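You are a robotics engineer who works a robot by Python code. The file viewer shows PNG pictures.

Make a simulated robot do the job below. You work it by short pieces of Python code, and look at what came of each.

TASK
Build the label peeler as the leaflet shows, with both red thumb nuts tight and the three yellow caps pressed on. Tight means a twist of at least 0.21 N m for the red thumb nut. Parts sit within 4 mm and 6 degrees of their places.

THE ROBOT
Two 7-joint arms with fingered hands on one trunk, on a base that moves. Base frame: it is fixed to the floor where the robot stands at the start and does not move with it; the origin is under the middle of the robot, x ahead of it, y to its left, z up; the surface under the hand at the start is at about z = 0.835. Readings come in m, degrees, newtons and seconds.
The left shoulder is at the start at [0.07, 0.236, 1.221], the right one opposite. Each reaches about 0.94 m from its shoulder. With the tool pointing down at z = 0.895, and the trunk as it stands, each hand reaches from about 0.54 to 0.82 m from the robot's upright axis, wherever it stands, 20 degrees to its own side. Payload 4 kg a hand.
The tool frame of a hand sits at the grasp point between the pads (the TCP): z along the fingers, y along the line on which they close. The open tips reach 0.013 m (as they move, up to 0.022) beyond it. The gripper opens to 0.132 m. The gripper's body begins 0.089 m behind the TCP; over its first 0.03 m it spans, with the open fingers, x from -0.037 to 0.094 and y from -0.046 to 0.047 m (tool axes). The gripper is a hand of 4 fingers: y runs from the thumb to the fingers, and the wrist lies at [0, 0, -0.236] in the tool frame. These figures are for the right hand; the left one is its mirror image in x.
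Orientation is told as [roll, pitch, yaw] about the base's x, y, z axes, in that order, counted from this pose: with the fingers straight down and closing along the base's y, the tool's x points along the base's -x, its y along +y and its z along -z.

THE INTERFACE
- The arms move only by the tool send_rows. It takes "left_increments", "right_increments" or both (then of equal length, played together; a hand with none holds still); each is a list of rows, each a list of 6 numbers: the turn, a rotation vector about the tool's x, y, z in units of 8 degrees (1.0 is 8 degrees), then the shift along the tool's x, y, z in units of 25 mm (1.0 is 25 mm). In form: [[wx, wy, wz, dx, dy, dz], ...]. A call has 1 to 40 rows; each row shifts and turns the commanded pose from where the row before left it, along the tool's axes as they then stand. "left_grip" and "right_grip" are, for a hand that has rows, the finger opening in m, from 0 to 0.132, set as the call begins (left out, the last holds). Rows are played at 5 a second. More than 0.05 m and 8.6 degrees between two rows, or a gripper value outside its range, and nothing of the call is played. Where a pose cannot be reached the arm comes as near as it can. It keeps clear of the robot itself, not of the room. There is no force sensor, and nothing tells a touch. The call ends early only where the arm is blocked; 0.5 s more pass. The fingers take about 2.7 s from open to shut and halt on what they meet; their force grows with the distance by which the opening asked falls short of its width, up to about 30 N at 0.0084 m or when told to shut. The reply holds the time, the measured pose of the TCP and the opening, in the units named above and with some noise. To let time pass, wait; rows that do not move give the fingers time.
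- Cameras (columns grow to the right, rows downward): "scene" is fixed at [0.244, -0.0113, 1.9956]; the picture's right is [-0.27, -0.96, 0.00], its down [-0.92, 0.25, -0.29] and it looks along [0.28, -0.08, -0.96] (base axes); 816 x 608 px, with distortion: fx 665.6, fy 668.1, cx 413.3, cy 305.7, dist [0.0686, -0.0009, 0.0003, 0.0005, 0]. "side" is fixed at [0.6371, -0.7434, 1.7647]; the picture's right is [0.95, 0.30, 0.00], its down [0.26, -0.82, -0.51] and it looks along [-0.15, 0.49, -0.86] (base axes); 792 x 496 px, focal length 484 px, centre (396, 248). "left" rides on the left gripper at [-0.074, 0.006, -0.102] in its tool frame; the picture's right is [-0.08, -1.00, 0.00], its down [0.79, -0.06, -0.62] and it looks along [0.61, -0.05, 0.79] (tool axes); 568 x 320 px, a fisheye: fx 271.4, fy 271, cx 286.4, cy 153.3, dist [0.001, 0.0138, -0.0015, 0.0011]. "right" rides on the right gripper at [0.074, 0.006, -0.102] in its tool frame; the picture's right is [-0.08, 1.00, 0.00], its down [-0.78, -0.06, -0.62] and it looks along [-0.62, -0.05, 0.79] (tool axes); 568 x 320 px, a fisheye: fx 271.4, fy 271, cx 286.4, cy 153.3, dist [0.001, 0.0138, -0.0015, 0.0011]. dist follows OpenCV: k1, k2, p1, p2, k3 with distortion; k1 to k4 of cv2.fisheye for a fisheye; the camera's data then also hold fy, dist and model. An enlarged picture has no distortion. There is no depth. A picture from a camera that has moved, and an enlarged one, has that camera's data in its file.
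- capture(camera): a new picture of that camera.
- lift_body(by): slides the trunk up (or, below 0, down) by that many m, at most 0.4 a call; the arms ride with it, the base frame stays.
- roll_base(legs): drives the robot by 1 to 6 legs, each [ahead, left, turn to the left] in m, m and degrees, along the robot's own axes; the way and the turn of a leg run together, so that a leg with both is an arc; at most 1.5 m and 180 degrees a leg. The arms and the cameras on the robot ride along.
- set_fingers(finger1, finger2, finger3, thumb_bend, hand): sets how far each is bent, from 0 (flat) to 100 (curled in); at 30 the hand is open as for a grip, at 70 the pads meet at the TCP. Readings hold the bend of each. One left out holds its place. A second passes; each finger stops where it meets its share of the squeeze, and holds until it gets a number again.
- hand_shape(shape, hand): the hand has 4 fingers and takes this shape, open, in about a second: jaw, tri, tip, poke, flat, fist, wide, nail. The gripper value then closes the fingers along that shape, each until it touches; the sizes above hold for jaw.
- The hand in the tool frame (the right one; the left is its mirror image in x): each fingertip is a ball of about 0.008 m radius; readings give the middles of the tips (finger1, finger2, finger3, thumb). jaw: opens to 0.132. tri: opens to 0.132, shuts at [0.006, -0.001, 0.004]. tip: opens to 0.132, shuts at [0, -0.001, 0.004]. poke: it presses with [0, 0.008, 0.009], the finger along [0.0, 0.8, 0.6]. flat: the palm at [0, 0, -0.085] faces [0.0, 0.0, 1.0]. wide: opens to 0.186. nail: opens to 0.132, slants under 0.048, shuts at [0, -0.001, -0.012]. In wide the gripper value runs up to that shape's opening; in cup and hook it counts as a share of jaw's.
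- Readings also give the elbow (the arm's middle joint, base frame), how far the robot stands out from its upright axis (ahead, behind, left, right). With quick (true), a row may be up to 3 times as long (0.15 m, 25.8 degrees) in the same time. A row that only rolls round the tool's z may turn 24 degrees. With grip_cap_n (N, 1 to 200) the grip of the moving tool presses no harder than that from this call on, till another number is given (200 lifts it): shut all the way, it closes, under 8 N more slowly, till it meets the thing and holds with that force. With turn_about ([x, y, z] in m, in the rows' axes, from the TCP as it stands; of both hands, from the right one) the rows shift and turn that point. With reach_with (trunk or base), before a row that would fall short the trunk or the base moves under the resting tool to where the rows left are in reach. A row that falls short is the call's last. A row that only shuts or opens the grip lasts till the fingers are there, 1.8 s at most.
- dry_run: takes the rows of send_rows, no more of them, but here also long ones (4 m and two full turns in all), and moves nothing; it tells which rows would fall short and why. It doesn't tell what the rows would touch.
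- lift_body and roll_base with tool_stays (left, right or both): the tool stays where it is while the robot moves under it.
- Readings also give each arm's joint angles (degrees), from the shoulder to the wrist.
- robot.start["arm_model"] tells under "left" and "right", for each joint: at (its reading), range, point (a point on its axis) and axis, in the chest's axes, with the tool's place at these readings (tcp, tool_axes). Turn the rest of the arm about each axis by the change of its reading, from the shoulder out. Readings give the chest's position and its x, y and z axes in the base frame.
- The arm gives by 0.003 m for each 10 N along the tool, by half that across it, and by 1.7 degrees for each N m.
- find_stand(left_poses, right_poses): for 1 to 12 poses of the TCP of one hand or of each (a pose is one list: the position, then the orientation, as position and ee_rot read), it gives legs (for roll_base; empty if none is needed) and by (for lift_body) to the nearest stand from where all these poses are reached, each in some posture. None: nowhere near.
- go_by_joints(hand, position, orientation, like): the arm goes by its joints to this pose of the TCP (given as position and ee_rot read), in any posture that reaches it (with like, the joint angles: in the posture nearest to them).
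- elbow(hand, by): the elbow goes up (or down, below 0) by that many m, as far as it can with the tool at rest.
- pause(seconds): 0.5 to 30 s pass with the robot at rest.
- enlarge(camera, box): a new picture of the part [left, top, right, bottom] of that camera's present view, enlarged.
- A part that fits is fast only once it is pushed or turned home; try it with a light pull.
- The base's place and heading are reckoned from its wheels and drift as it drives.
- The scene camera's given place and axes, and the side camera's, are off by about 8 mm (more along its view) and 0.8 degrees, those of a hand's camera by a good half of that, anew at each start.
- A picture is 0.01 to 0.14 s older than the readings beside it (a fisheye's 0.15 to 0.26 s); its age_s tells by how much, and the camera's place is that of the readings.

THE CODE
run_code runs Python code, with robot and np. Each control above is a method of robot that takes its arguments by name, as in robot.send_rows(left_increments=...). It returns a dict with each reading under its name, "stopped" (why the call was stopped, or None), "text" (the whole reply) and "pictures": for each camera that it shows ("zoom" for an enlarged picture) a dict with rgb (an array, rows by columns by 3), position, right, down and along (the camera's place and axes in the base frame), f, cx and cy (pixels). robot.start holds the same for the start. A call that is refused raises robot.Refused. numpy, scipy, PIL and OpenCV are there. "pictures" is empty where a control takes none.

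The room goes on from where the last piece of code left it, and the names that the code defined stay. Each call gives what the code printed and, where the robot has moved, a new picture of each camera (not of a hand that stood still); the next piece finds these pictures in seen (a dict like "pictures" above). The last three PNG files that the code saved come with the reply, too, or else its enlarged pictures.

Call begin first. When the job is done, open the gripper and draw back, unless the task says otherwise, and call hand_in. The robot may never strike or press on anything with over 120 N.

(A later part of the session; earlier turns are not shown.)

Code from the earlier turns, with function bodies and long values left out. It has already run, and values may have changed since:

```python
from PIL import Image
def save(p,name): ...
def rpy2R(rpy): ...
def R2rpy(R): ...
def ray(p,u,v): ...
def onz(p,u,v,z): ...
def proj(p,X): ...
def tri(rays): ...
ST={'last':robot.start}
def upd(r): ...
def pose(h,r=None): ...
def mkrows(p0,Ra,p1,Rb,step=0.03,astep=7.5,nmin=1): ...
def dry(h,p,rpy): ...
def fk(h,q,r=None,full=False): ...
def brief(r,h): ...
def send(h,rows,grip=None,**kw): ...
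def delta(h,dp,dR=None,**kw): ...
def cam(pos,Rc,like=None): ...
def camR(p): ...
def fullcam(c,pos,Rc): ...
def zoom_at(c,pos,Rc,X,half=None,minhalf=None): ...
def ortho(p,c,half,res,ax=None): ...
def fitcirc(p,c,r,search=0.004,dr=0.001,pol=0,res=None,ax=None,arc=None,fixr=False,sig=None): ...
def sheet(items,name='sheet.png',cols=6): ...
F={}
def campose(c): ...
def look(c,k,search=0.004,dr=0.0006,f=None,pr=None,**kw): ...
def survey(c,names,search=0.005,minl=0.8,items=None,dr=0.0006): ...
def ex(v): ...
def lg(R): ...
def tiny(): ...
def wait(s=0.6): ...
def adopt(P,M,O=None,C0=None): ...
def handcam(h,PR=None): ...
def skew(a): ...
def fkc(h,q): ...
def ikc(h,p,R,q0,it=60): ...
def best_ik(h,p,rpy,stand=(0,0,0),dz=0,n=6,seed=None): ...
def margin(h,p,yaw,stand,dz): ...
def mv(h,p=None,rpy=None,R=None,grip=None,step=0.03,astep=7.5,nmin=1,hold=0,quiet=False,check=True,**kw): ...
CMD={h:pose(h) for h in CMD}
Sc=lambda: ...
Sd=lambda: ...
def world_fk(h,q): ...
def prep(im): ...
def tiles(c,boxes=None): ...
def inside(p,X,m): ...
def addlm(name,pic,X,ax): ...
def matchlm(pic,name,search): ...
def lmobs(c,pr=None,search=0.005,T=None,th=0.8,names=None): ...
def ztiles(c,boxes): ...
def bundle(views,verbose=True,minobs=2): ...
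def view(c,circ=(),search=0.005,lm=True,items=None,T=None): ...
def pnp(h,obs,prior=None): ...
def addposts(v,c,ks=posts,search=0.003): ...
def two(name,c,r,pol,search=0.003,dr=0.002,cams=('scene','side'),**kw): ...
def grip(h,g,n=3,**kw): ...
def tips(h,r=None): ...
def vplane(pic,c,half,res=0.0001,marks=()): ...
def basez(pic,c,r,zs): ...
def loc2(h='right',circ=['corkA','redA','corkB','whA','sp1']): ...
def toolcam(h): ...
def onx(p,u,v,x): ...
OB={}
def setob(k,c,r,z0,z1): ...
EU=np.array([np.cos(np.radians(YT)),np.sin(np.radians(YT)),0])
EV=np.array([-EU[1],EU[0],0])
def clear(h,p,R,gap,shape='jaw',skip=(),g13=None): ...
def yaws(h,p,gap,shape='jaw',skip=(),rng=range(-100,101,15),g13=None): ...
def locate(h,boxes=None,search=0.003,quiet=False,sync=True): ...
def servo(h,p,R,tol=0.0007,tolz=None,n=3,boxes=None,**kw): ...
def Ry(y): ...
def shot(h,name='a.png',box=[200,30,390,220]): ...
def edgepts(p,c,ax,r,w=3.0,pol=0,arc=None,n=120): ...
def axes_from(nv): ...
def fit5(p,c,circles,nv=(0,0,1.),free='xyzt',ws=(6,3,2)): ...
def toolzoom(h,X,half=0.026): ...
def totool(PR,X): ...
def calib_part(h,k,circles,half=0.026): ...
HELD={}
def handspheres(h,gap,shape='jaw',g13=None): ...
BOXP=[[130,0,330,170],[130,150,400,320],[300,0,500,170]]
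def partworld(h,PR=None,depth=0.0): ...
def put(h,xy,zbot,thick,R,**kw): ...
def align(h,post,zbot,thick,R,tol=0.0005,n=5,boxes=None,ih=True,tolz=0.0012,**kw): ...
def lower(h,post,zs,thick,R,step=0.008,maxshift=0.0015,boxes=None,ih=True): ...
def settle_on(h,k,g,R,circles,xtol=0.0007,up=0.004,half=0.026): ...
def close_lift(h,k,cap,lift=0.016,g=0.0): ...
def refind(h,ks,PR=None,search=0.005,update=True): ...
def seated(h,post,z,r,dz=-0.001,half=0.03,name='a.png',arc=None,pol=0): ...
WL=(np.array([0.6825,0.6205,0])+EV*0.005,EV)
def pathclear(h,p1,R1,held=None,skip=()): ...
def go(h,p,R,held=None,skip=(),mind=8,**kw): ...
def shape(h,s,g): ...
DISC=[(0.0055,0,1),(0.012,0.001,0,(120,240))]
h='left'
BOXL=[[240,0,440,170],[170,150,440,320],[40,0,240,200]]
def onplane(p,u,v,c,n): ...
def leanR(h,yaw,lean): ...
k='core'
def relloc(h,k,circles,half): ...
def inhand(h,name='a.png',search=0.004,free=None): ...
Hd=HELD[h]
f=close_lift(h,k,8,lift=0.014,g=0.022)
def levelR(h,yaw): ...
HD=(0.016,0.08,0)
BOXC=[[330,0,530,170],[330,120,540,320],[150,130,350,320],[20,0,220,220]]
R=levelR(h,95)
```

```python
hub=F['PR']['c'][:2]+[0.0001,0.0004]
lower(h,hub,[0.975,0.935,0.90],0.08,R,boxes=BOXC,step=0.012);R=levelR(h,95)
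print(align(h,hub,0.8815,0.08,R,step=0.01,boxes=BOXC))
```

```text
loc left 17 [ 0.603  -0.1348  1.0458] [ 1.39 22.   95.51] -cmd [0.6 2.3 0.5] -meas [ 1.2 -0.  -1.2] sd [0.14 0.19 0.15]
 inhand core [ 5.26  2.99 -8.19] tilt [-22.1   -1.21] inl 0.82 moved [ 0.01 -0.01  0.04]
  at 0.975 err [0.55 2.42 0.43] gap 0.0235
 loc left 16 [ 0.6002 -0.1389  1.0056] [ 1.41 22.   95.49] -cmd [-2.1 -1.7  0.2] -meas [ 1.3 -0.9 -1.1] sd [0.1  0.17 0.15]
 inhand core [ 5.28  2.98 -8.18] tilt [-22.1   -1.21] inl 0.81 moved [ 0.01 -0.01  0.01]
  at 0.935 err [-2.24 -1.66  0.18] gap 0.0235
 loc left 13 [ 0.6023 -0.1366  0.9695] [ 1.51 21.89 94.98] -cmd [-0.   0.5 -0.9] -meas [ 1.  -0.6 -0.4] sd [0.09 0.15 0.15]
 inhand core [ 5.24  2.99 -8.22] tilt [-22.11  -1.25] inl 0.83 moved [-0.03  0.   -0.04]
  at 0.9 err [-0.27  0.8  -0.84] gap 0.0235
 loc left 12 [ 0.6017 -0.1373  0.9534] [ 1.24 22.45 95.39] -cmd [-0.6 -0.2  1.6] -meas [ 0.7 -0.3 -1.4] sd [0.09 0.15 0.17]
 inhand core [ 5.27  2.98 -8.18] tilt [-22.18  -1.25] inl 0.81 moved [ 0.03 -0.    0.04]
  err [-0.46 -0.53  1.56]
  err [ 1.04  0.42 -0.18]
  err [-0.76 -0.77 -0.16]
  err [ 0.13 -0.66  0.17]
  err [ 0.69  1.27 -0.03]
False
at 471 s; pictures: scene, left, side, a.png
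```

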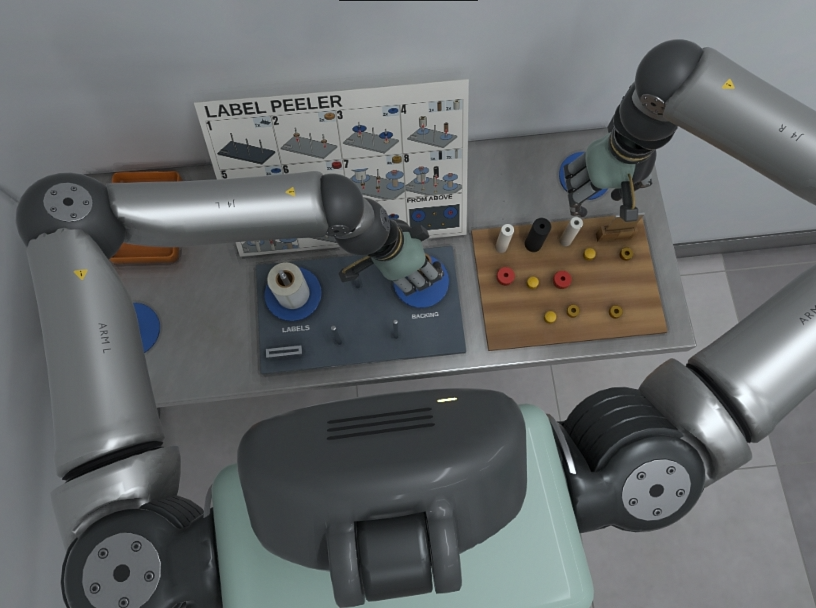

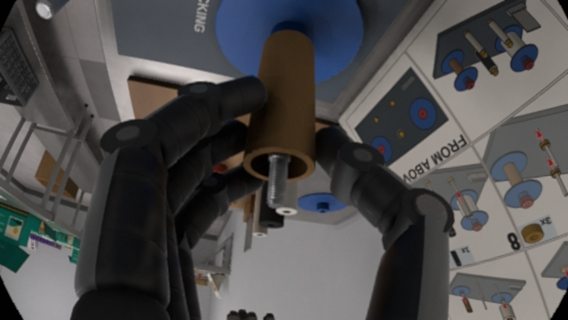

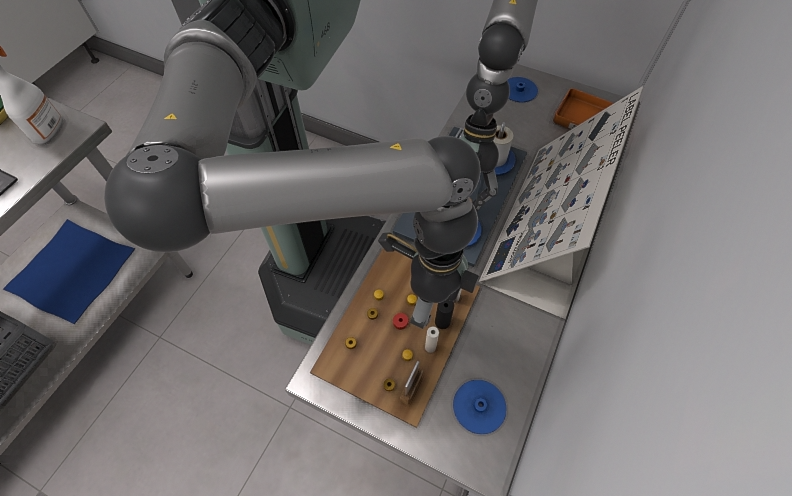

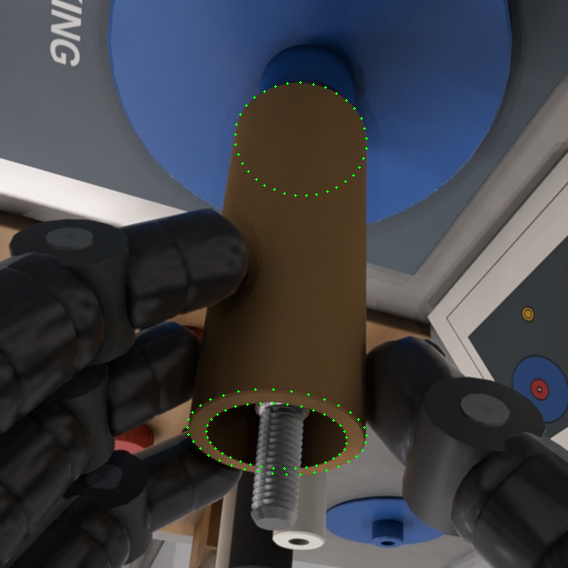

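```python
def keepR(h,R,tol=0.7):
    Rc=CMD[h][1];return Rc if np.degrees(np.linalg.norm(lg(Rc.T@R)))<tol else R
def align(h,post,zbot,thick,R,tol=0.0005,n=7,boxes=None,ih=True,tolz=0.0012,gain=0.65,**kw):
    xy=F[post]['c'][:2] if isinstance(post,str) else post
    for i in range(n):
        Rt=keepR(h,R);tg=put(h,xy,zbot,thick,Rt)
        if np.linalg.norm(tg-CMD[h][0])<0.003: tg=CMD[h][0]+gain*(tg-CMD[h][0])
        mv(h,tg,R=Rt,quiet=True,**kw);wait();PR=locate(h,boxes or BOXP,quiet=(i>0))
        if ih and i==0: inhand(h)
        e=partworld(h,PR,thick)-[xy[0],xy[1],zbot];print('  err',(e*1000).round(2),'lean',np.degrees((PR[1]@HELD[h]['n'])[:2]).round(2))
        if np.linalg.norm(e[:2])<tol and abs(e[2])<tolz: return True
    return False
def lower(h,post,zs,thick,R,step=0.008,maxshift=0.0015,boxes=None,ih=True,gain=0.6):
    xy=F[post]['c'][:2] if isinstance(post,str) else post
    for z in zs:
        c0=HELD[h]['c'].copy();Rt=keepR(h,R);tg=put(h,xy,z,thick,Rt);tg[:2]=CMD[h][0][:2]+gain*(tg-CMD[h][0])[:2]
        mv(h,tg,R=Rt,step=step,quiet=True);wait();PR=locate(h,boxes or BOXP)
        if ih: inhand(h)
        e=partworld(h,PR,thick)-[xy[0],xy[1],z];print('  at',z,'err',(e*1000).round(2),'gap',ST['last'][h+'_finger_gap'])
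        if np.linalg.norm(HELD[h]['c']-c0)>maxshift or e[2]>0.0028: print('  HALT');return False
    return True
def servo(h,p,R,tol=0.0007,tolz=None,n=3,boxes=None,**kw):
    p=np.array(p,float)
    for i in range(n):
        tg=p if np.linalg.norm(p-CMD[h][0])>0.003 else CMD[h][0]+0.65*(p-CMD[h][0])
        mv(h,tg,R=keepR(h,R,0.5),quiet=True,**kw);wait();PR=locate(h,boxes);e=PR[0]-p
        if np.linalg.norm(e[:2])<tol and abs(e[2])<(tolz or tol): break
    return PR
if align(h,hub,0.8810,0.08,R,step=0.01,boxes=BOXC):
    ok=lower(h,hub,[0.873,0.8635],0.08,R,boxes=BOXC,step=0.009)
```

```text
loc left 13 [ 0.6019 -0.1374  0.9519] [ 0.79 21.87 95.23] -cmd [ 0.  -0.3  0.3] -meas [ 0.9 -0.2 -0.3] sd [0.08 0.1  0.09]
 inhand core [ 5.22  2.99 -8.23] tilt [-22.14  -1.25] inl 0.80 moved [-0.05  0.   -0.05]
  err [0.2  0.17 0.48] lean [0.5  0.31]
 loc left 13 [ 0.6017 -0.1368  0.9436] [ 0.79 21.86 95.23] -cmd [-0.1  0.7  0.3] -meas [ 0.5 -0.8 -0.5] sd [0.08 0.1  0.09]
 inhand core [ 5.22  2.99 -8.22] tilt [-22.14  -1.26] inl 0.80 moved [-0.    0.    0.01]
  at 0.873 err [-0.01  0.8   0.26] gap 0.0235
 loc left 11 [ 0.6008 -0.1372  0.9341] [ 0.8  21.86 95.23] -cmd [-0.9  0.1  0.2] -meas [ 1.2  0.1 -0.4] sd [0.09 0.1  0.09]
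 inhand core [ 5.21  2.98 -8.22] tilt [-22.02  -1.21] inl 0.79 moved [-0.01 -0.    0.  ]
  at 0.8635 err [-0.99  0.25  0.21] gap 0.0235
at 475 s; pictures: scene, left, side, a.png
```

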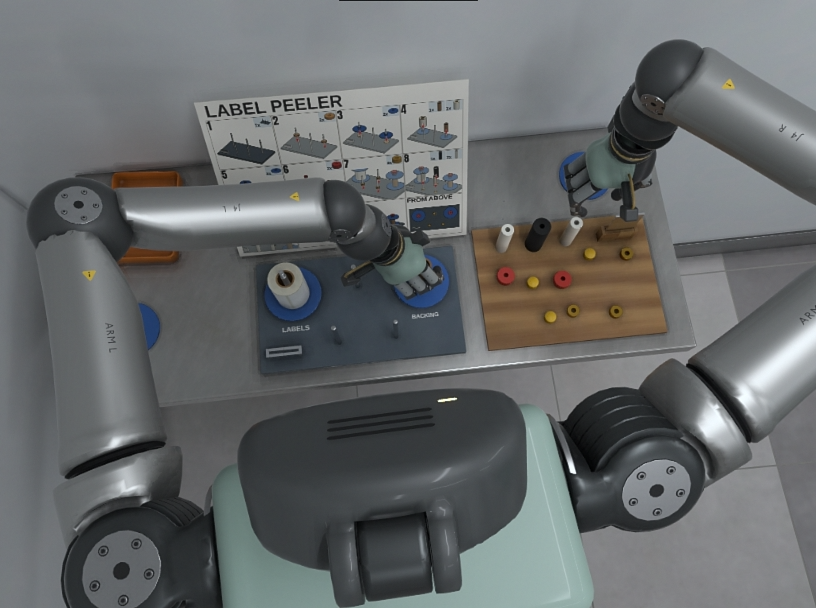

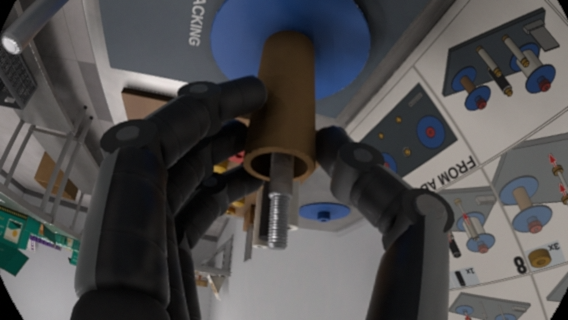

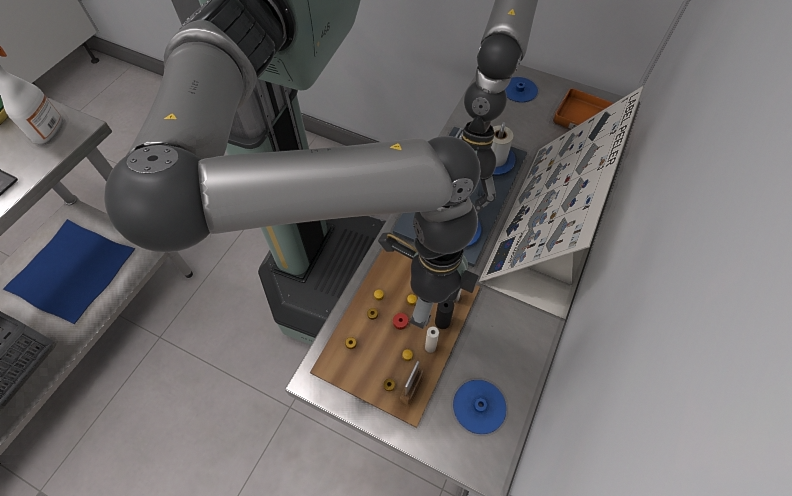

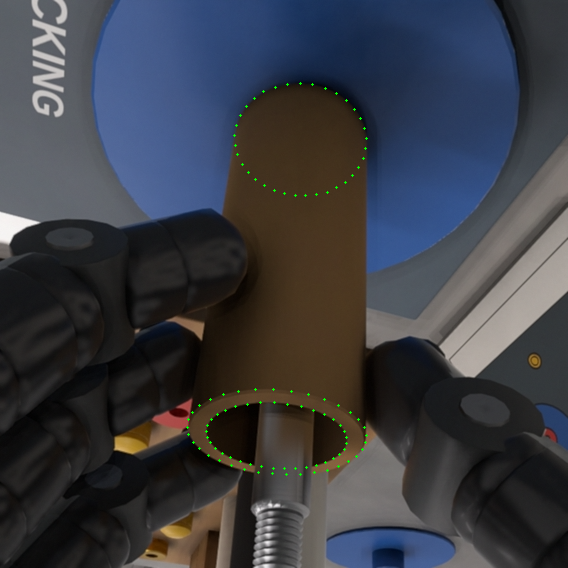

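```python
grip(h,0.05,4);wait()
mv(h,[*CMD[h][0][:2],1.04],step=0.015);wait()
setob('core',F['PR']['c'],0.016,0.85,0.943)
go(h,[0.63,0.10,1.06],Ry(150))
seated('scene','PR',0.9425,0.01255,dz=0,half=0.03,pol=1);seated('side','PR',0.9425,0.01255,dz=0,half=0.03,pol=1,name='b.png')
def elbowgap():
    e=np.array(ST['last']['left_elbow']);return round(float(-(e-WL[0])@WL[1]),3)
for y in(0.24,0.29,0.335):
    go(h,[0.655,y,1.02 if y<0.25 else 0.96],Ry(170));print('elbow centre to wall',elbowgap())
    if elbowgap()<0.12: break
```

```text
left t 479.7 p [0.599, -0.1354, 1.0395] rpy [0.8, 22.1, 95.3] gap 0.0484 q [103.6, 13.0, -102.8, 110.0, -54.9, 3.2, 18.0] elb [0.5944, 0.2608, 1.3942] 
go left [0.6312, 0.1023, 1.0568] [0.4, -0.1, 149.8] gap 0.0484 q [117, 31, -114, 118, -70, 16, 59] elb [0.5472, 0.3667, 1.449] clear (np.float64(49.5), 'PR')
seated PR [-2.85  1.09  5.83] tilt [-0.4  -0.05] inl 0.91
seated PR [ 1.38  4.06 -2.21] tilt [ -4.79 -20.56] inl 0.39
go left [0.6536, 0.2384, 1.0235] [-0.3, 0.1, 170.1] gap 0.0484 q [118, 49, -123, 118, -72, 10, 59] elb [0.5006, 0.4658, 1.4206] clear (np.float64(54.7), 'PL')
elbow centre to wall 0.187
go left [0.6535, 0.2925, 0.9567] [0.0, -0.1, 170.1] gap 0.0485 q [111, 56, -127, 114, -67, 3, 49] elb [0.4802, 0.4933, 1.3777] clear (np.float64(102.3), 'dL2')
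elbow centre to wall 0.163
go left [0.6573, 0.3329, 0.9596] [0.0, -0.1, 170.1] gap 0.0485 q [112, 61, -128, 111, -69, 4, 42] elb [0.4563, 0.5108, 1.3765] clear (np.float64(93.1), 'dL2')
elbow centre to wall 0.149
at 488 s; pictures: scene, left, side, a.png, b.png
```

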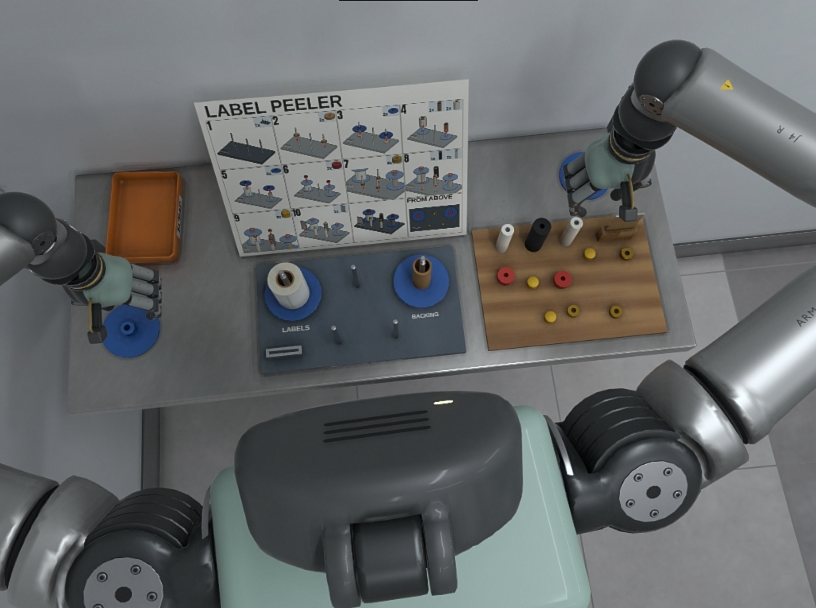

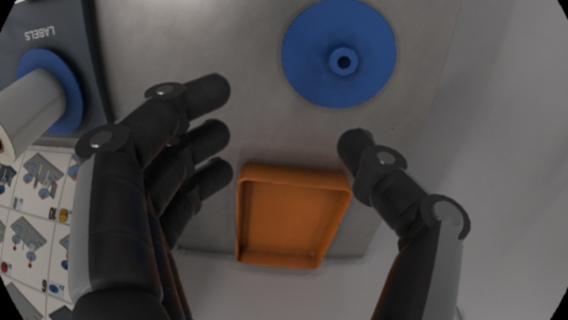

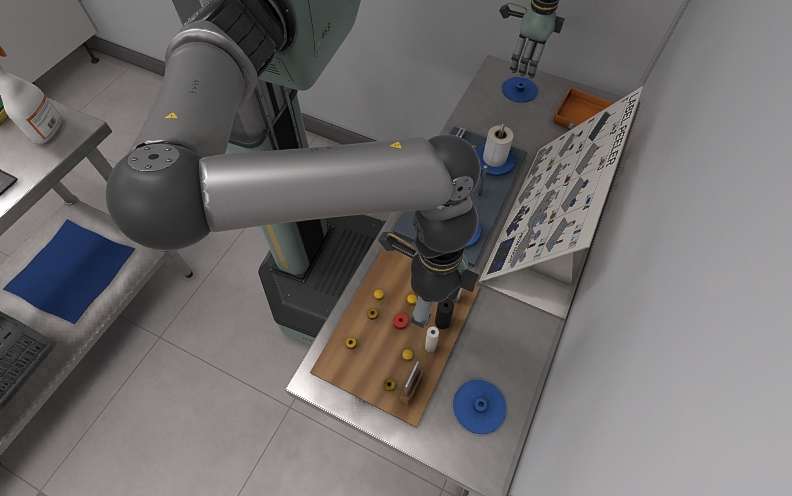

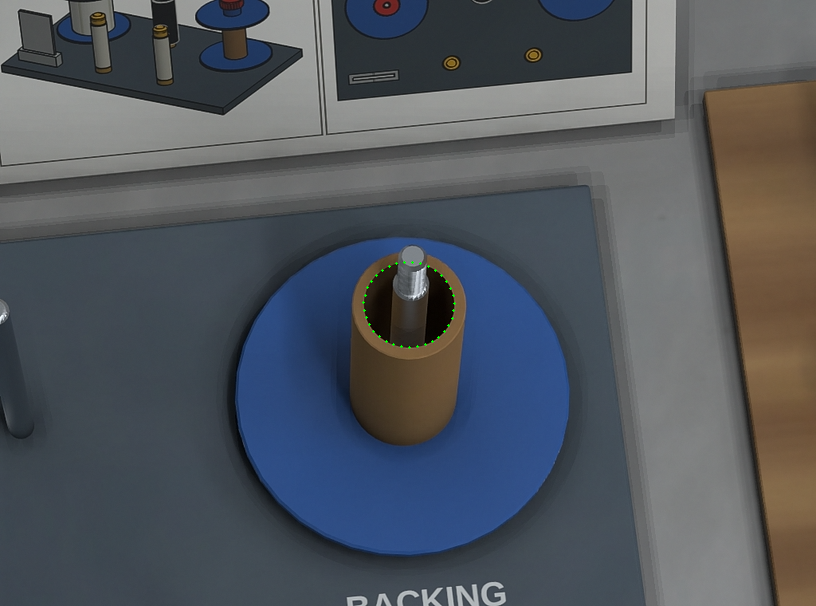

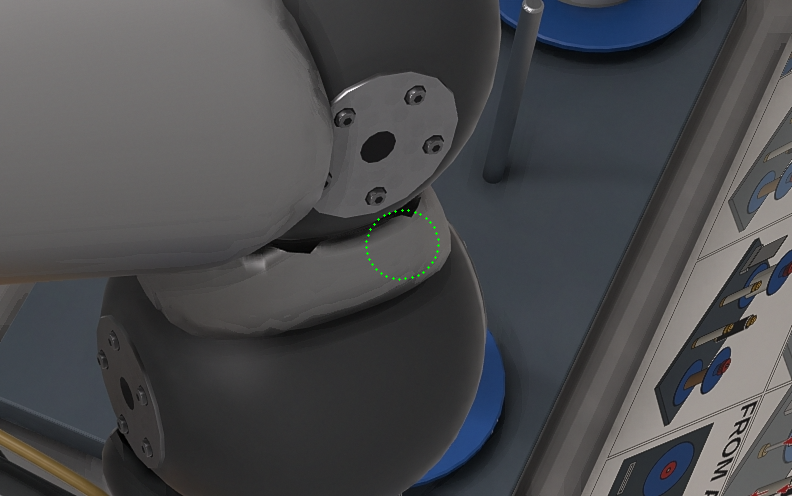

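```python
k='dL2';R=Ry(170);g=np.array([*F[k]['c'][:2],0.8520])+R@[0,-0.001,0]
grip(h,0.04,1)
go(h,g+[0,0,0.035],R,skip=[k],step=0.02);print(elbowgap())
locate(h,[[170,0,400,200]])
_loc=locate
def settle_on(h,k,g,R,circles,xtol=0.0007,up=0.004,half=0.026,boxes=None):
    servo(h,g+[0,0,up],R,step=0.008,n=3,tol=0.0007,tolz=0.0015,boxes=boxes);R=keepR(h,R,0.5)
    for i in range(3):
        mv(h,g,R=R,quiet=True);wait();PR=locate(h,boxes,sync=False);c=totool(PR,F[k]['c'])
        if abs(c[0])<xtol or i==2: break
        g=g+R@[0.8*c[0],0,0];mv(h,g+[0,0,0.002],R=R,quiet=True)
    calib_part(h,k,circles,half);tips(h)
settle_on(h,k,g,R,DISC,up=0.004,half=0.02,boxes=[[170,0,400,200]])
f=close_lift(h,k,10,g=0.012)
```

```text
go left [0.655, 0.3801, 0.8912] [0.3, 0.3, 169.8] gap 0.0407 q [100, 65, -125, 104, -63, -2, 31] elb [0.4441, 0.5269, 1.3336] clear (np.float64(85.6), 'scrap11')
0.136
 loc left 1 [0.6545 0.3802 0.8909] [  0.3    0.29 169.8 ] -cmd [-0.5  0.1 -0.3] -meas [-0.5  0.1 -0.3] sd [0.36 0.1  0.66]
 loc left 1 [0.6527 0.3789 0.8523] [  0.3   0.2 169.8] -cmd [-1.8 -0.9 -3.7] -meas [0.3 0.4 0.2] sd [0.44 0.07 0.59]
 loc left 1 [0.654  0.3802 0.8564] [  0.3   0.3 169.8] -cmd [-0.5  0.4  0.4] -meas [-0.5  0.7 -0.4] sd [0.45 0.07 0.63]
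 loc left 1 [0.6555 0.3794 0.8521] [  0.3   0.3 169.8] -cmd [ 1.  -0.3  0.1] -meas [-0.3  2.2 -0.3] sd [0.44 0.07 0.6 ]
 loc left 1 [0.6552 0.379  0.8526] [  0.3   0.3 169.8] -cmd [ 1.5 -0.9  0.6] -meas [-1.2  1.1 -0.8] sd [0.64 0.08 0.88]
 loc left 1 [0.6554 0.3796 0.8525] [  0.3   0.3 169.8] -cmd [ 2.3 -0.4  0.5] -meas [-0.8  0.2 -0.5] sd [0.51 0.08 0.7 ]
before [-0.89  1.04 -0.63] [ 5.5658 12.0711] 0.9791666666666666
jaw gap 0.0412 bend [58.0, 58.0, 58.0, 57.0] [[-22.3, 27.2, 5.1], [-0.1, 28.6, 5.0], [23.2, 28.4, 5.2], [0.2, -30.2, 2.7]]
jaw gap 0.0185 bend [68.0, 63.0, 69.0, 65.0] [[-22.9, 13.2, 3.1], [-0.2, 18.3, 6.2], [22.7, 10.5, 3.1], [0.4, -16.7, 3.3]]
 inhand dL2 [-0.67  2.92 -0.65] tilt [ 0.12 -1.05] inl 1.00 moved [ 0.22  1.88 -0.02]
jaw gap 0.017 bend [69.0, 63.0, 70.0, 65.0] [[-22.4, 11.7, 2.8], [-0.2, 18.3, 6.2], [23.1, 9.8, 2.9], [-0.2, -16.3, 2.9]]
 inhand dL2 [-0.65  3.24 -0.53] tilt [ 0.45 -2.66] inl 1.00 moved [0.03 0.32 0.12]
at 503 s; pictures: scene, left, side, b.png, a.png
```

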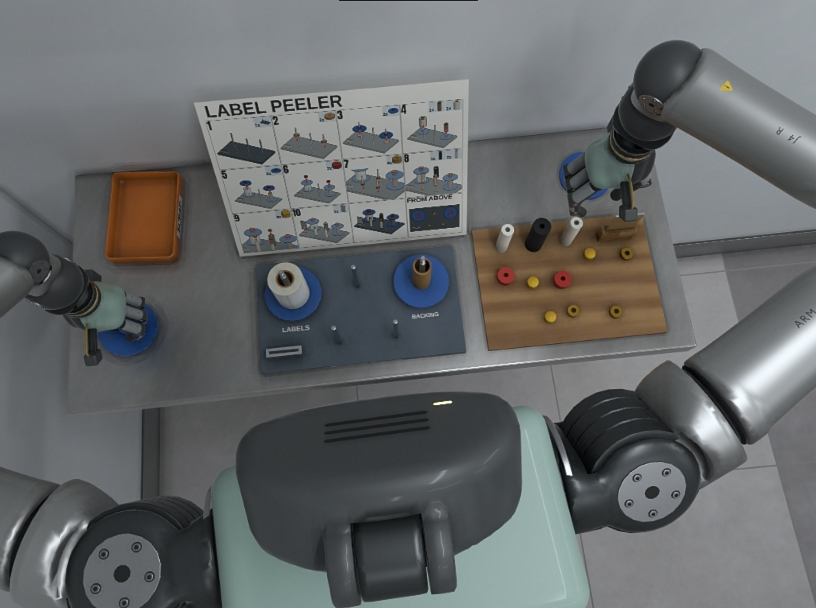

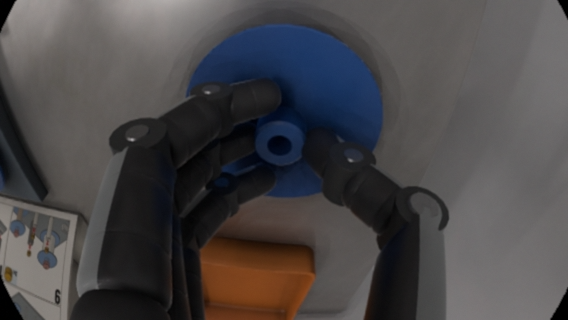

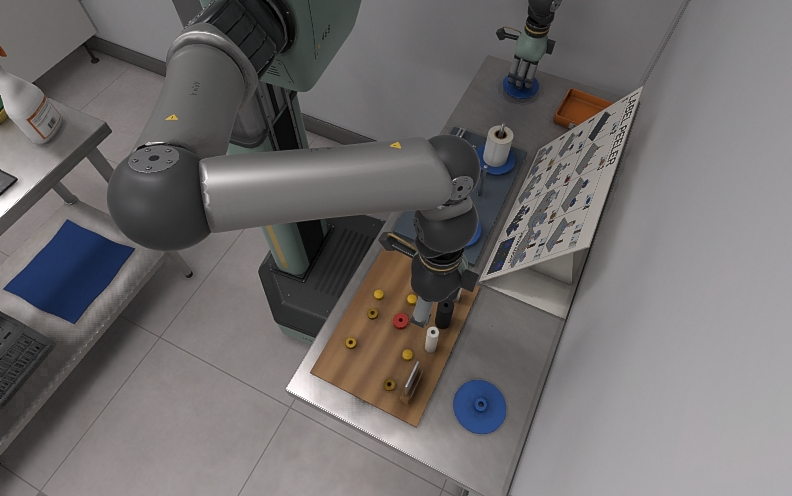

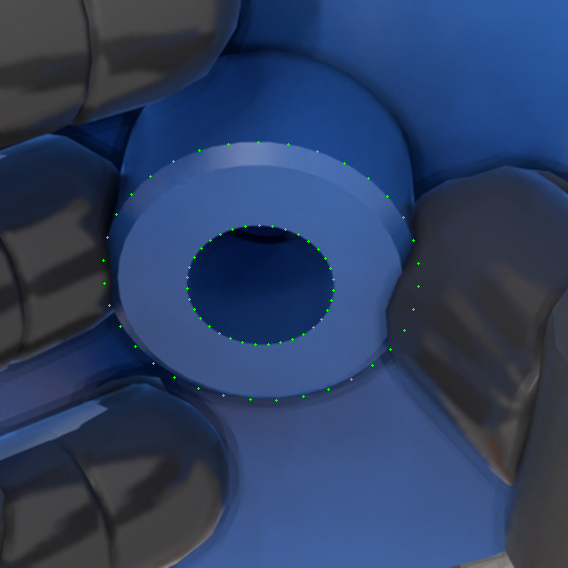

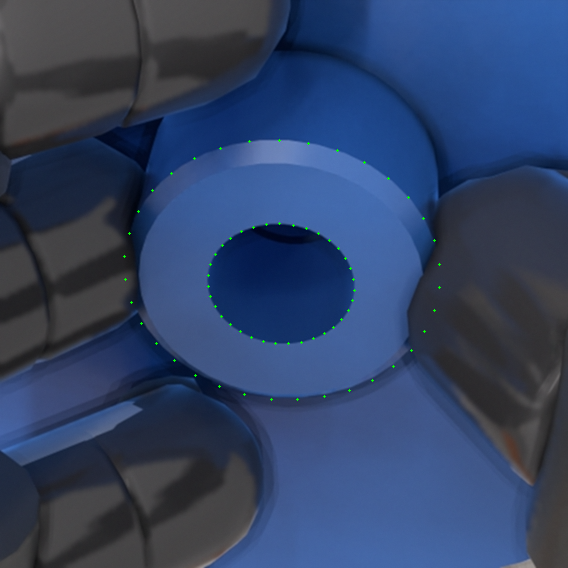

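```python
del OB['dL2'];HELD[h]['free']='xt';HD=(0.05,0.018,0)
go(h,CMD[h][0]+[0,-0.08,0.10],R,HD,step=0.02)
go(h,[0.645,0.22,1.035],R,HD,step=0.02)
R=levelR(h,170)
go(h,put(h,F['PL']['c'],1.01,0.018,R),R,HD,step=0.02,hold=2)
align(h,'PL',0.995,0.018,R,n=1,boxes=BOXL);R=levelR(h,170)
if align(h,'PL',0.9825,0.018,R,step=0.01,boxes=BOXL):
    ok=lower(h,'PL',[0.966],0.018,R,boxes=BOXL)
    ok=ok and lower(h,'PL',[0.952,0.9435],0.018,R,boxes=BOXL,ih=False);shot(h,'b.png')
```

```text
go left [0.6556, 0.2991, 0.9701] [0.1, -0.3, 169.8] gap 0.0169 q [107, 59, -118, 113, -75, 3, 46] elb [0.4701, 0.5031, 1.3577] clear (np.float64(64.9), 'held-scrap11')
go left [0.6422, 0.219, 1.0339] [-0.1, 0.0, 170.0] gap 0.0169 q [116, 48, -118, 120, -74, 10, 63] elb [0.5027, 0.4621, 1.4195] clear (np.float64(83.6), 'held-PL')
go left [0.6379, 0.0912, 1.0261] [2.6, -0.1, 170.2] gap 0.0169 q [111, 31, -113, 116, -69, 12, 78] elb [0.5581, 0.3688, 1.4221] clear (np.float64(30.0), 'held-PL')
 loc left 17 [0.6394 0.0904 1.012 ] [  2.51  -0.17 170.15] -cmd [ 1.9 -0.1 -0.4] -meas [-0.6  0.8 -1. ] sd [0.18 0.09 0.11]
 inhand dL2 [-0.58  3.03 -0.54] tilt [ 0.43 -2.57] inl 0.97 moved [ 0.06 -0.2  -0.01]
  err [ 1.94  0.13 -0.38] lean [0.27 0.02]
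 loc left 16 [0.6379 0.0902 0.9998] [  2.52  -0.17 170.11] -cmd [ 0.5 -0.1 -0.1] -meas [-0.1 -1.1 -0.4] sd [0.17 0.09 0.11]
 inhand dL2 [-0.57  3.02 -0.54] tilt [ 0.5 -2.6] inl 0.96 moved [ 0.01 -0.01 -0.  ]
  err [ 0.5  -0.07 -0.05] lean [0.34 0.02]
  err [-0.84  0.03 -0.35] lean [0.36 0.02]
  err [-0.33  0.24 -0.05] lean [0.35 0.02]
 loc left 15 [0.6381 0.0904 0.9842] [  2.51  -0.14 170.16] -cmd [0.8 0.  0.9] -meas [-0.7  0.1 -0.2] sd [0.17 0.08 0.11]
 inhand dL2 [-0.57  3.02 -0.54] tilt [ 0.51 -2.62] inl 0.83 moved [ 0. -0. -0.]
  at 0.966 err [0.69 0.11 0.88] gap 0.0169
 loc left 15 [0.637  0.0911 0.9693] [  2.54  -0.13 170.14] -cmd [-0.6  0.8  0. ] -meas [ 0.3 -0.6 -0.7] sd [0.1  0.06 0.09]
  at 0.952 err [-0.31  0.86  0.02] gap 0.0169
 loc left 12 [0.6372 0.0904 0.9615] [  2.51  -0.16 170.15] -cmd [-0.  -0.2  0.6] -meas [-0.2  0.2  0.2] sd [0.18 0.09 0.12]
  at 0.9435 err [-0.18  0.15  0.64] gap 0.0169
at 520 s; pictures: scene, left, side, a.png, b.png
```

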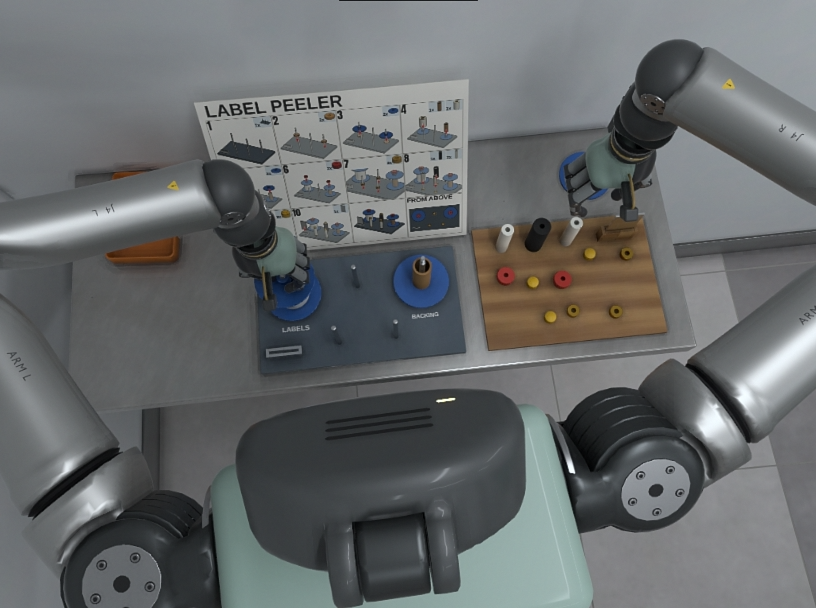

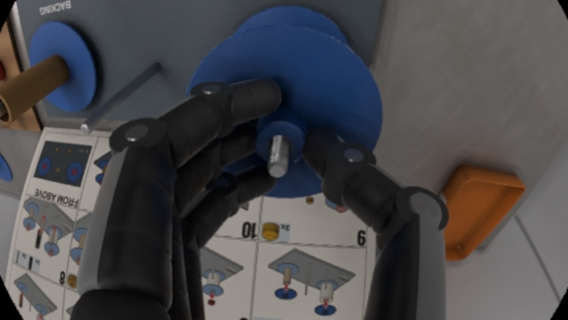

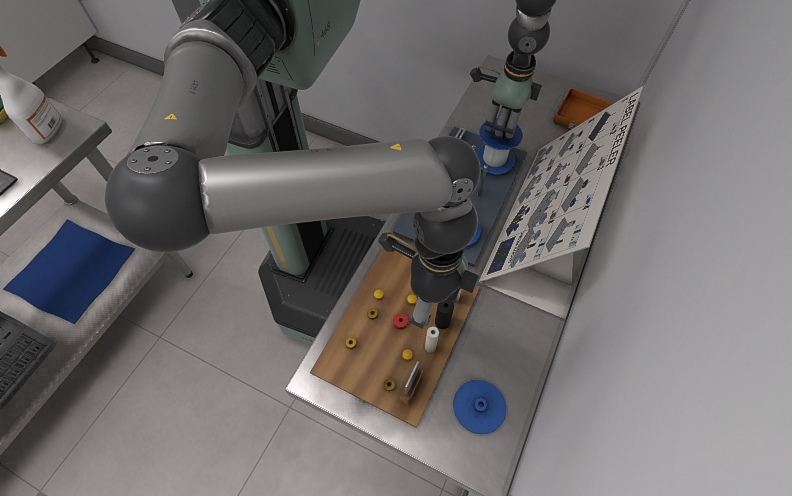

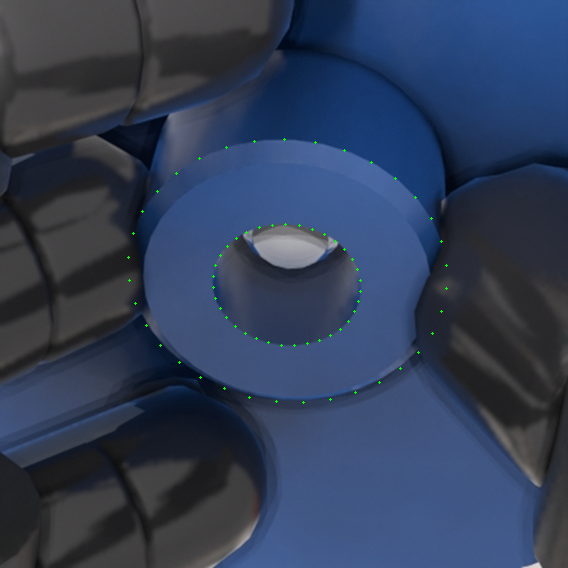

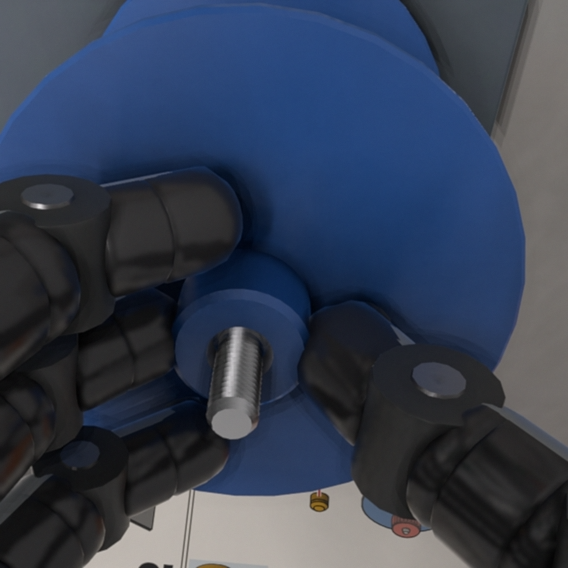

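```python
grip(h,0.04,4);wait()
mv(h,[*CMD[h][0][:2],1.04],step=0.015);wait()
PR=locate(h,BOXL)
seated(h,'PL',0.9450,0.050,dz=-0.0005,half=0.065,name='c.png')
setob('dL2',F['PL']['c'],0.05,0.94,0.9455);setob('hubL',F['PL']['c'],0.012,0.94,0.961)
go(h,[0.66,0.28,1.10],Ry(170))
h='right';CMD[h]=pose(h)
k='dR2';R=Ry(-40);g=np.array([*F[k]['c'][:2],0.8520])+R@[0,-0.001,0]
go(h,g+[0,0,0.13],R)
go(h,g+[0,0,0.035],R,skip=[k],step=0.02,hold=2)
locate(h,[[170,0,400,200]])
servo(h,g+[0,0,0.012],R,n=1,boxes=[[170,0,400,200]],step=0.01)
settle_on(h,k,g,R,DISC,up=0.004,half=0.02,boxes=[[170,0,400,200]])
f=close_lift(h,k,10,g=0.012)
```

```text
left t 524.6 p [0.6375, 0.0915, 1.0397] rpy [2.6, -0.2, 170.1] gap 0.0407 q [112.1, 31.2, -112.0, 116.2, -70.1, 12.9, 77.9] elb [0.553, 0.3694, 1.4264] 
 loc left 20 [0.6376 0.091  1.0393] [  2.5   -0.16 170.16] -cmd [ 0.5  0.5 -0.7] -meas [ 0.1 -0.5  0. ] sd [0.14 0.08 0.1 ]
seated PL [-0.28  0.06  0.21] tilt [0.34 0.17] inl 0.81
go left [0.6607, 0.2767, 1.0992] [0.0, -0.2, 169.9] gap 0.041 q [132, 52, -128, 116, -76, 20, 52] elb [0.4608, 0.4791, 1.4609] clear (np.float64(51.0), 'PL')
go right [0.7281, -0.5056, 0.982] [0.3, 0.0, -40.0] gap 0.0408 q [108, 49, -129, 70, -69, 19, 57] elb [0.4443, -0.4955, 1.3759] clear (35.6, 'backwall')
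go right [0.7264, -0.5032, 0.8861] [-0.2, 0.0, -40.1] gap 0.0408 q [92, 47, -121, 63, -64, 14, 55] elb [0.457, -0.4894, 1.3143] clear (35.0, 'backwall')
 loc right 1 [ 0.7266 -0.5029  0.8861] [ -0.2   0.  -40.1] -cmd [ 0.2  0.3 -0. ] -meas [ 0.2  0.3 -0. ] sd [0.26 0.23 0.62]
 loc right 1 [ 0.7285 -0.504   0.8639] [ -0.2  -0.  -40.1] -cmd [ 0.8 -1.3 -0.1] -meas [0.6 0.4 0.1] sd [0.29 0.26 0.62]
 loc right 1 [ 0.7277 -0.5019  0.8561] [ -0.2   0.  -40.1] -cmd [0.1 0.8 0.1] -meas [ 0.   1.  -0.3] sd [0.33 0.3  0.64]
 loc right 1 [ 0.7277 -0.5018  0.8561] [ -0.2   0.  -40.1] -cmd [0.  0.6 0. ] -meas [ 0.   1.  -0.3] sd [0.33 0.3  0.64]
 loc right 1 [ 0.7276 -0.5028  0.8573] [ -0.2  -0.  -40.1] -cmd [-0.1 -0.5  1.3] -meas [0.2 0.2 0. ] sd [0.3  0.26 0.59]
 loc right 1 [ 0.7282 -0.503   0.8523] [ -0.1  -0.1 -40.1] -cmd [ 0.5 -0.3  0.3] -meas [ 1.  -0.5  0.7] sd [0.4  0.35 0.75]
before [ 0.52  0.98 -0.35] [ 5.5776 11.876 ] 0.95
jaw gap 0.0409 bend [58.0, 58.0, 58.0, 57.0] [[22.9, 27.9, 4.7], [-0.3, 26.6, 4.7], [-23.1, 28.3, 5.0], [-0.3, -29.5, 3.7]]
jaw gap 0.0201 bend [68.0, 64.0, 68.0, 64.0] [[23.8, 12.8, 2.4], [-0.4, 19.2, 4.1], [-23.2, 13.2, 3.8], [-0.5, -17.2, 1.9]]
 inhand dR2 [ 0.96  0.92 -1.  ] tilt [0.25 0.  ] inl 0.91 moved [ 0.44 -0.06 -0.65]
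jaw gap 0.0181 bend [68.0, 63.0, 69.0, 65.0] [[23.5, 11.6, 3.5], [0.2, 19.4, 6.0], [-23.2, 11.1, 3.2], [-0.3, -16.4, 3.0]]
 inhand dR2 [ 0.84  1.66 -0.35] tilt [ 0.37 -2.22] inl 0.87 moved [-0.12  0.74  0.65]
at 543 s; pictures: scene, right, left, side, c.png, b.png, a.png
```

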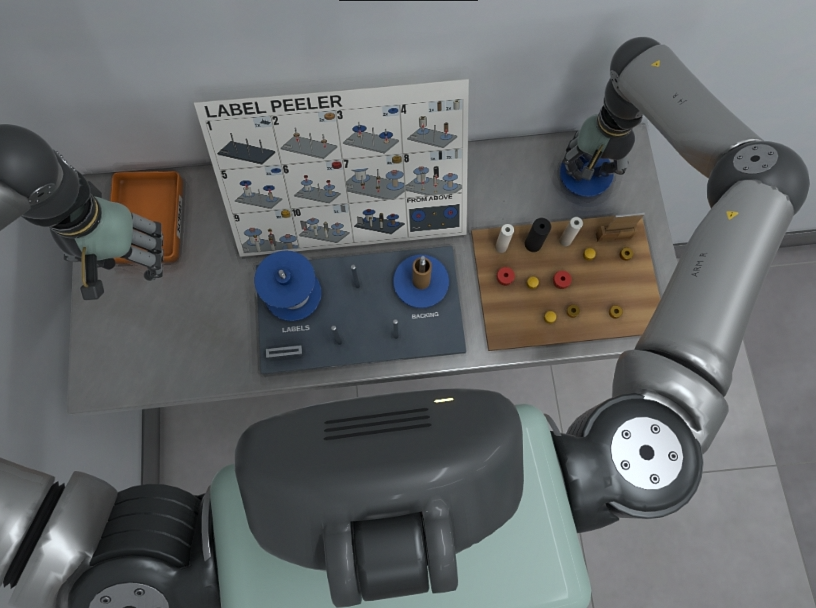

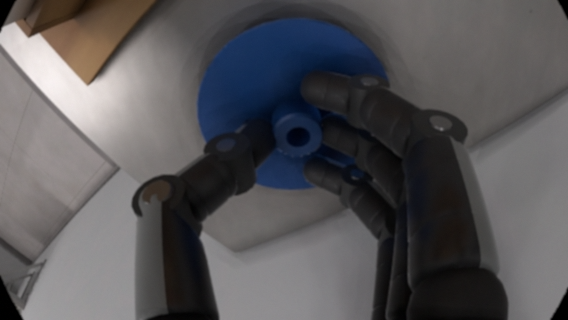

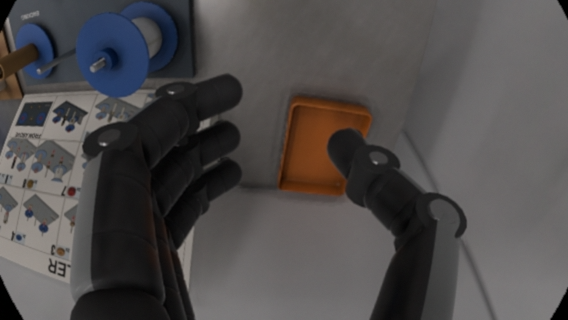

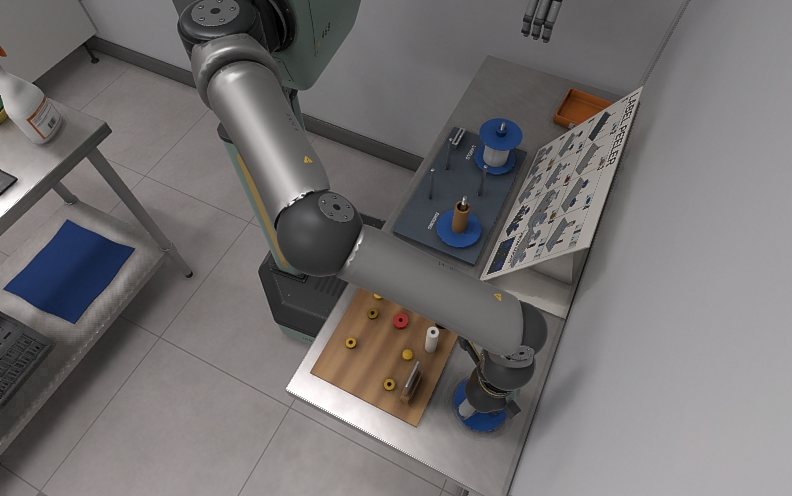

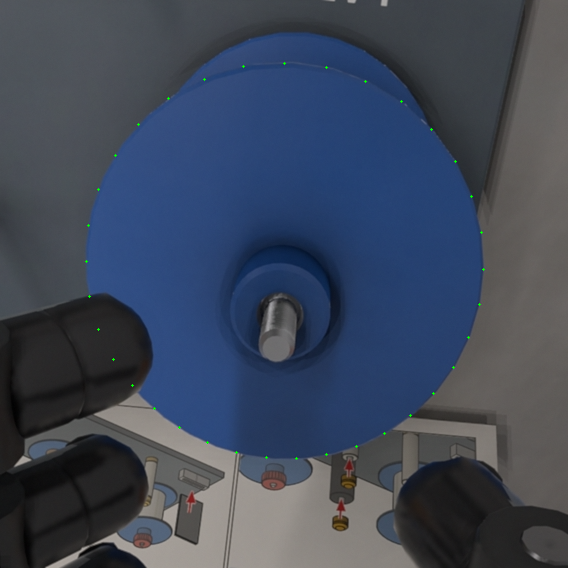

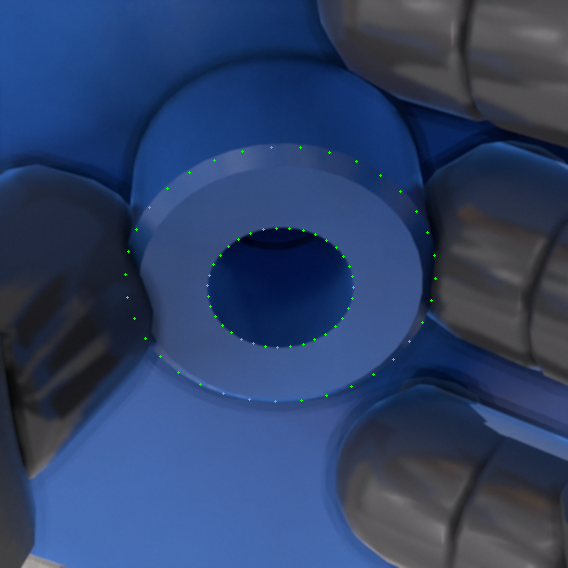

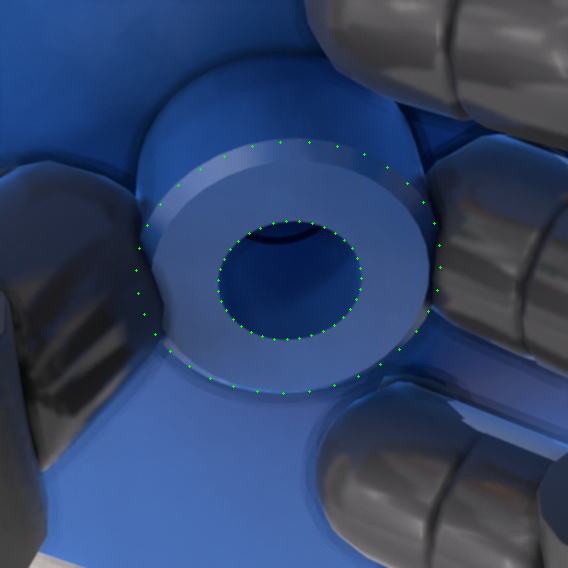

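```python
del OB['dR2'];HELD[h]['free']='xt'
go(h,CMD[h][0]+[0,0,0.14],R,HD,step=0.02)
R=levelR(h,-10)
go(h,[0.63,-0.33,1.03],R,HD,step=0.02)
go(h,put(h,F['PR']['c'],1.01,0.018,R),R,HD,step=0.02,hold=2)
align(h,'PR',0.995,0.018,R,n=1);R=levelR(h,-10)
if align(h,'PR',0.9825,0.018,R,step=0.01):
    ok=lower(h,'PR',[0.966],0.018,R)
    ok=ok and lower(h,'PR',[0.952,0.9435],0.018,R,ih=False);shot(h,'b.png')
```

```text
go right [0.725, -0.5021, 1.0075] [-0.2, 0.0, -40.1] gap 0.0175 q [105, 50, -119, 69, -78, 15, 54] elb [0.439, -0.5025, 1.3748] clear (35.3, 'backwall')
go right [0.6328, -0.3314, 1.0307] [2.4, -0.4, -10.1] gap 0.0175 q [115, 56, -118, 112, -76, 10, 61] elb [0.4077, -0.5197, 1.396] clear (38.1, 'backwall')
go right [0.5962, -0.1404, 1.0267] [2.4, -0.4, -10.1] gap 0.0175 q [110, 32, -110, 122, -71, 8, 94] elb [0.5036, -0.4154, 1.4159] clear (np.float64(30.0), 'held-PR')
 loc right 12 [ 0.6007 -0.1416  1.0121] [ 2.35 -0.55 -9.98] -cmd [ 0.6 -0.3 -0.5] -meas [-0.5 -0.6 -0.2] sd [0.14 0.1  0.15]
 inhand dR2 [ 0.69  0.97 -0.37] tilt [ 0.33 -1.23] inl 0.83 moved [-0.15 -0.69 -0.03]
  err [ 0.73 -0.68 -0.5 ] lean [0.41 1.07]
 loc right 12 [ 0.6018 -0.1399  1.0005] [ 1.27 -0.32 -9.92] -cmd [1.6 0.7 0.4] -meas [ 0.5  0.1 -1. ] sd [0.13 0.1  0.13]
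 inhand dR2 [ 0.64  1.   -0.37] tilt [ 0.19 -1.2 ] inl 0.78 moved [-0.04  0.02  0.  ]
  err [1.73 0.74 0.43] lean [0.14 0.05]
  err [ 0.49 -0.29 -0.03] lean [0.14 0.05]
  err [ 0.55 -0.34  0.15] lean [0.15 0.05]
  err [ 0.53 -0.33  0.13] lean [0.15 0.05]
  err [ 0.53 -0.32  0.12] lean [0.15 0.05]
  err [-0.46 -0.17  0.4 ] lean [0.14 0.05]
 loc right 11 [ 0.5998 -0.1406  0.9845] [ 1.27 -0.36 -9.92] -cmd [-0.   0.1  0.9] -meas [ 0.2 -0.6  0.5] sd [0.14 0.1  0.15]
 inhand dR2 [ 0.65  1.   -0.37] tilt [ 0.11 -1.14] inl 0.78 moved [ 0. -0.  0.]
  at 0.966 err [-0.2   0.04  0.9 ] gap 0.0175
 loc right 9 [ 0.5998 -0.1398  0.9694] [ 1.24 -0.36 -9.91] -cmd [-0.1  0.9 -0.2] -meas [ 0.9 -1.   0.4] sd [0.15 0.19 0.26]
  at 0.952 err [-0.17  0.9  -0.2 ] gap 0.0177
 loc right 7 [ 0.6006 -0.1402  0.9612] [ 1.27 -0.34 -9.91] -cmd [0.6 0.1 0.1] -meas [ 0.6 -0.6 -0.2] sd [0.17 0.21 0.25]
  at 0.9435 err [0.58 0.48 0.11] gap 0.0177
at 563 s; pictures: scene, right, side, a.png, b.png
```

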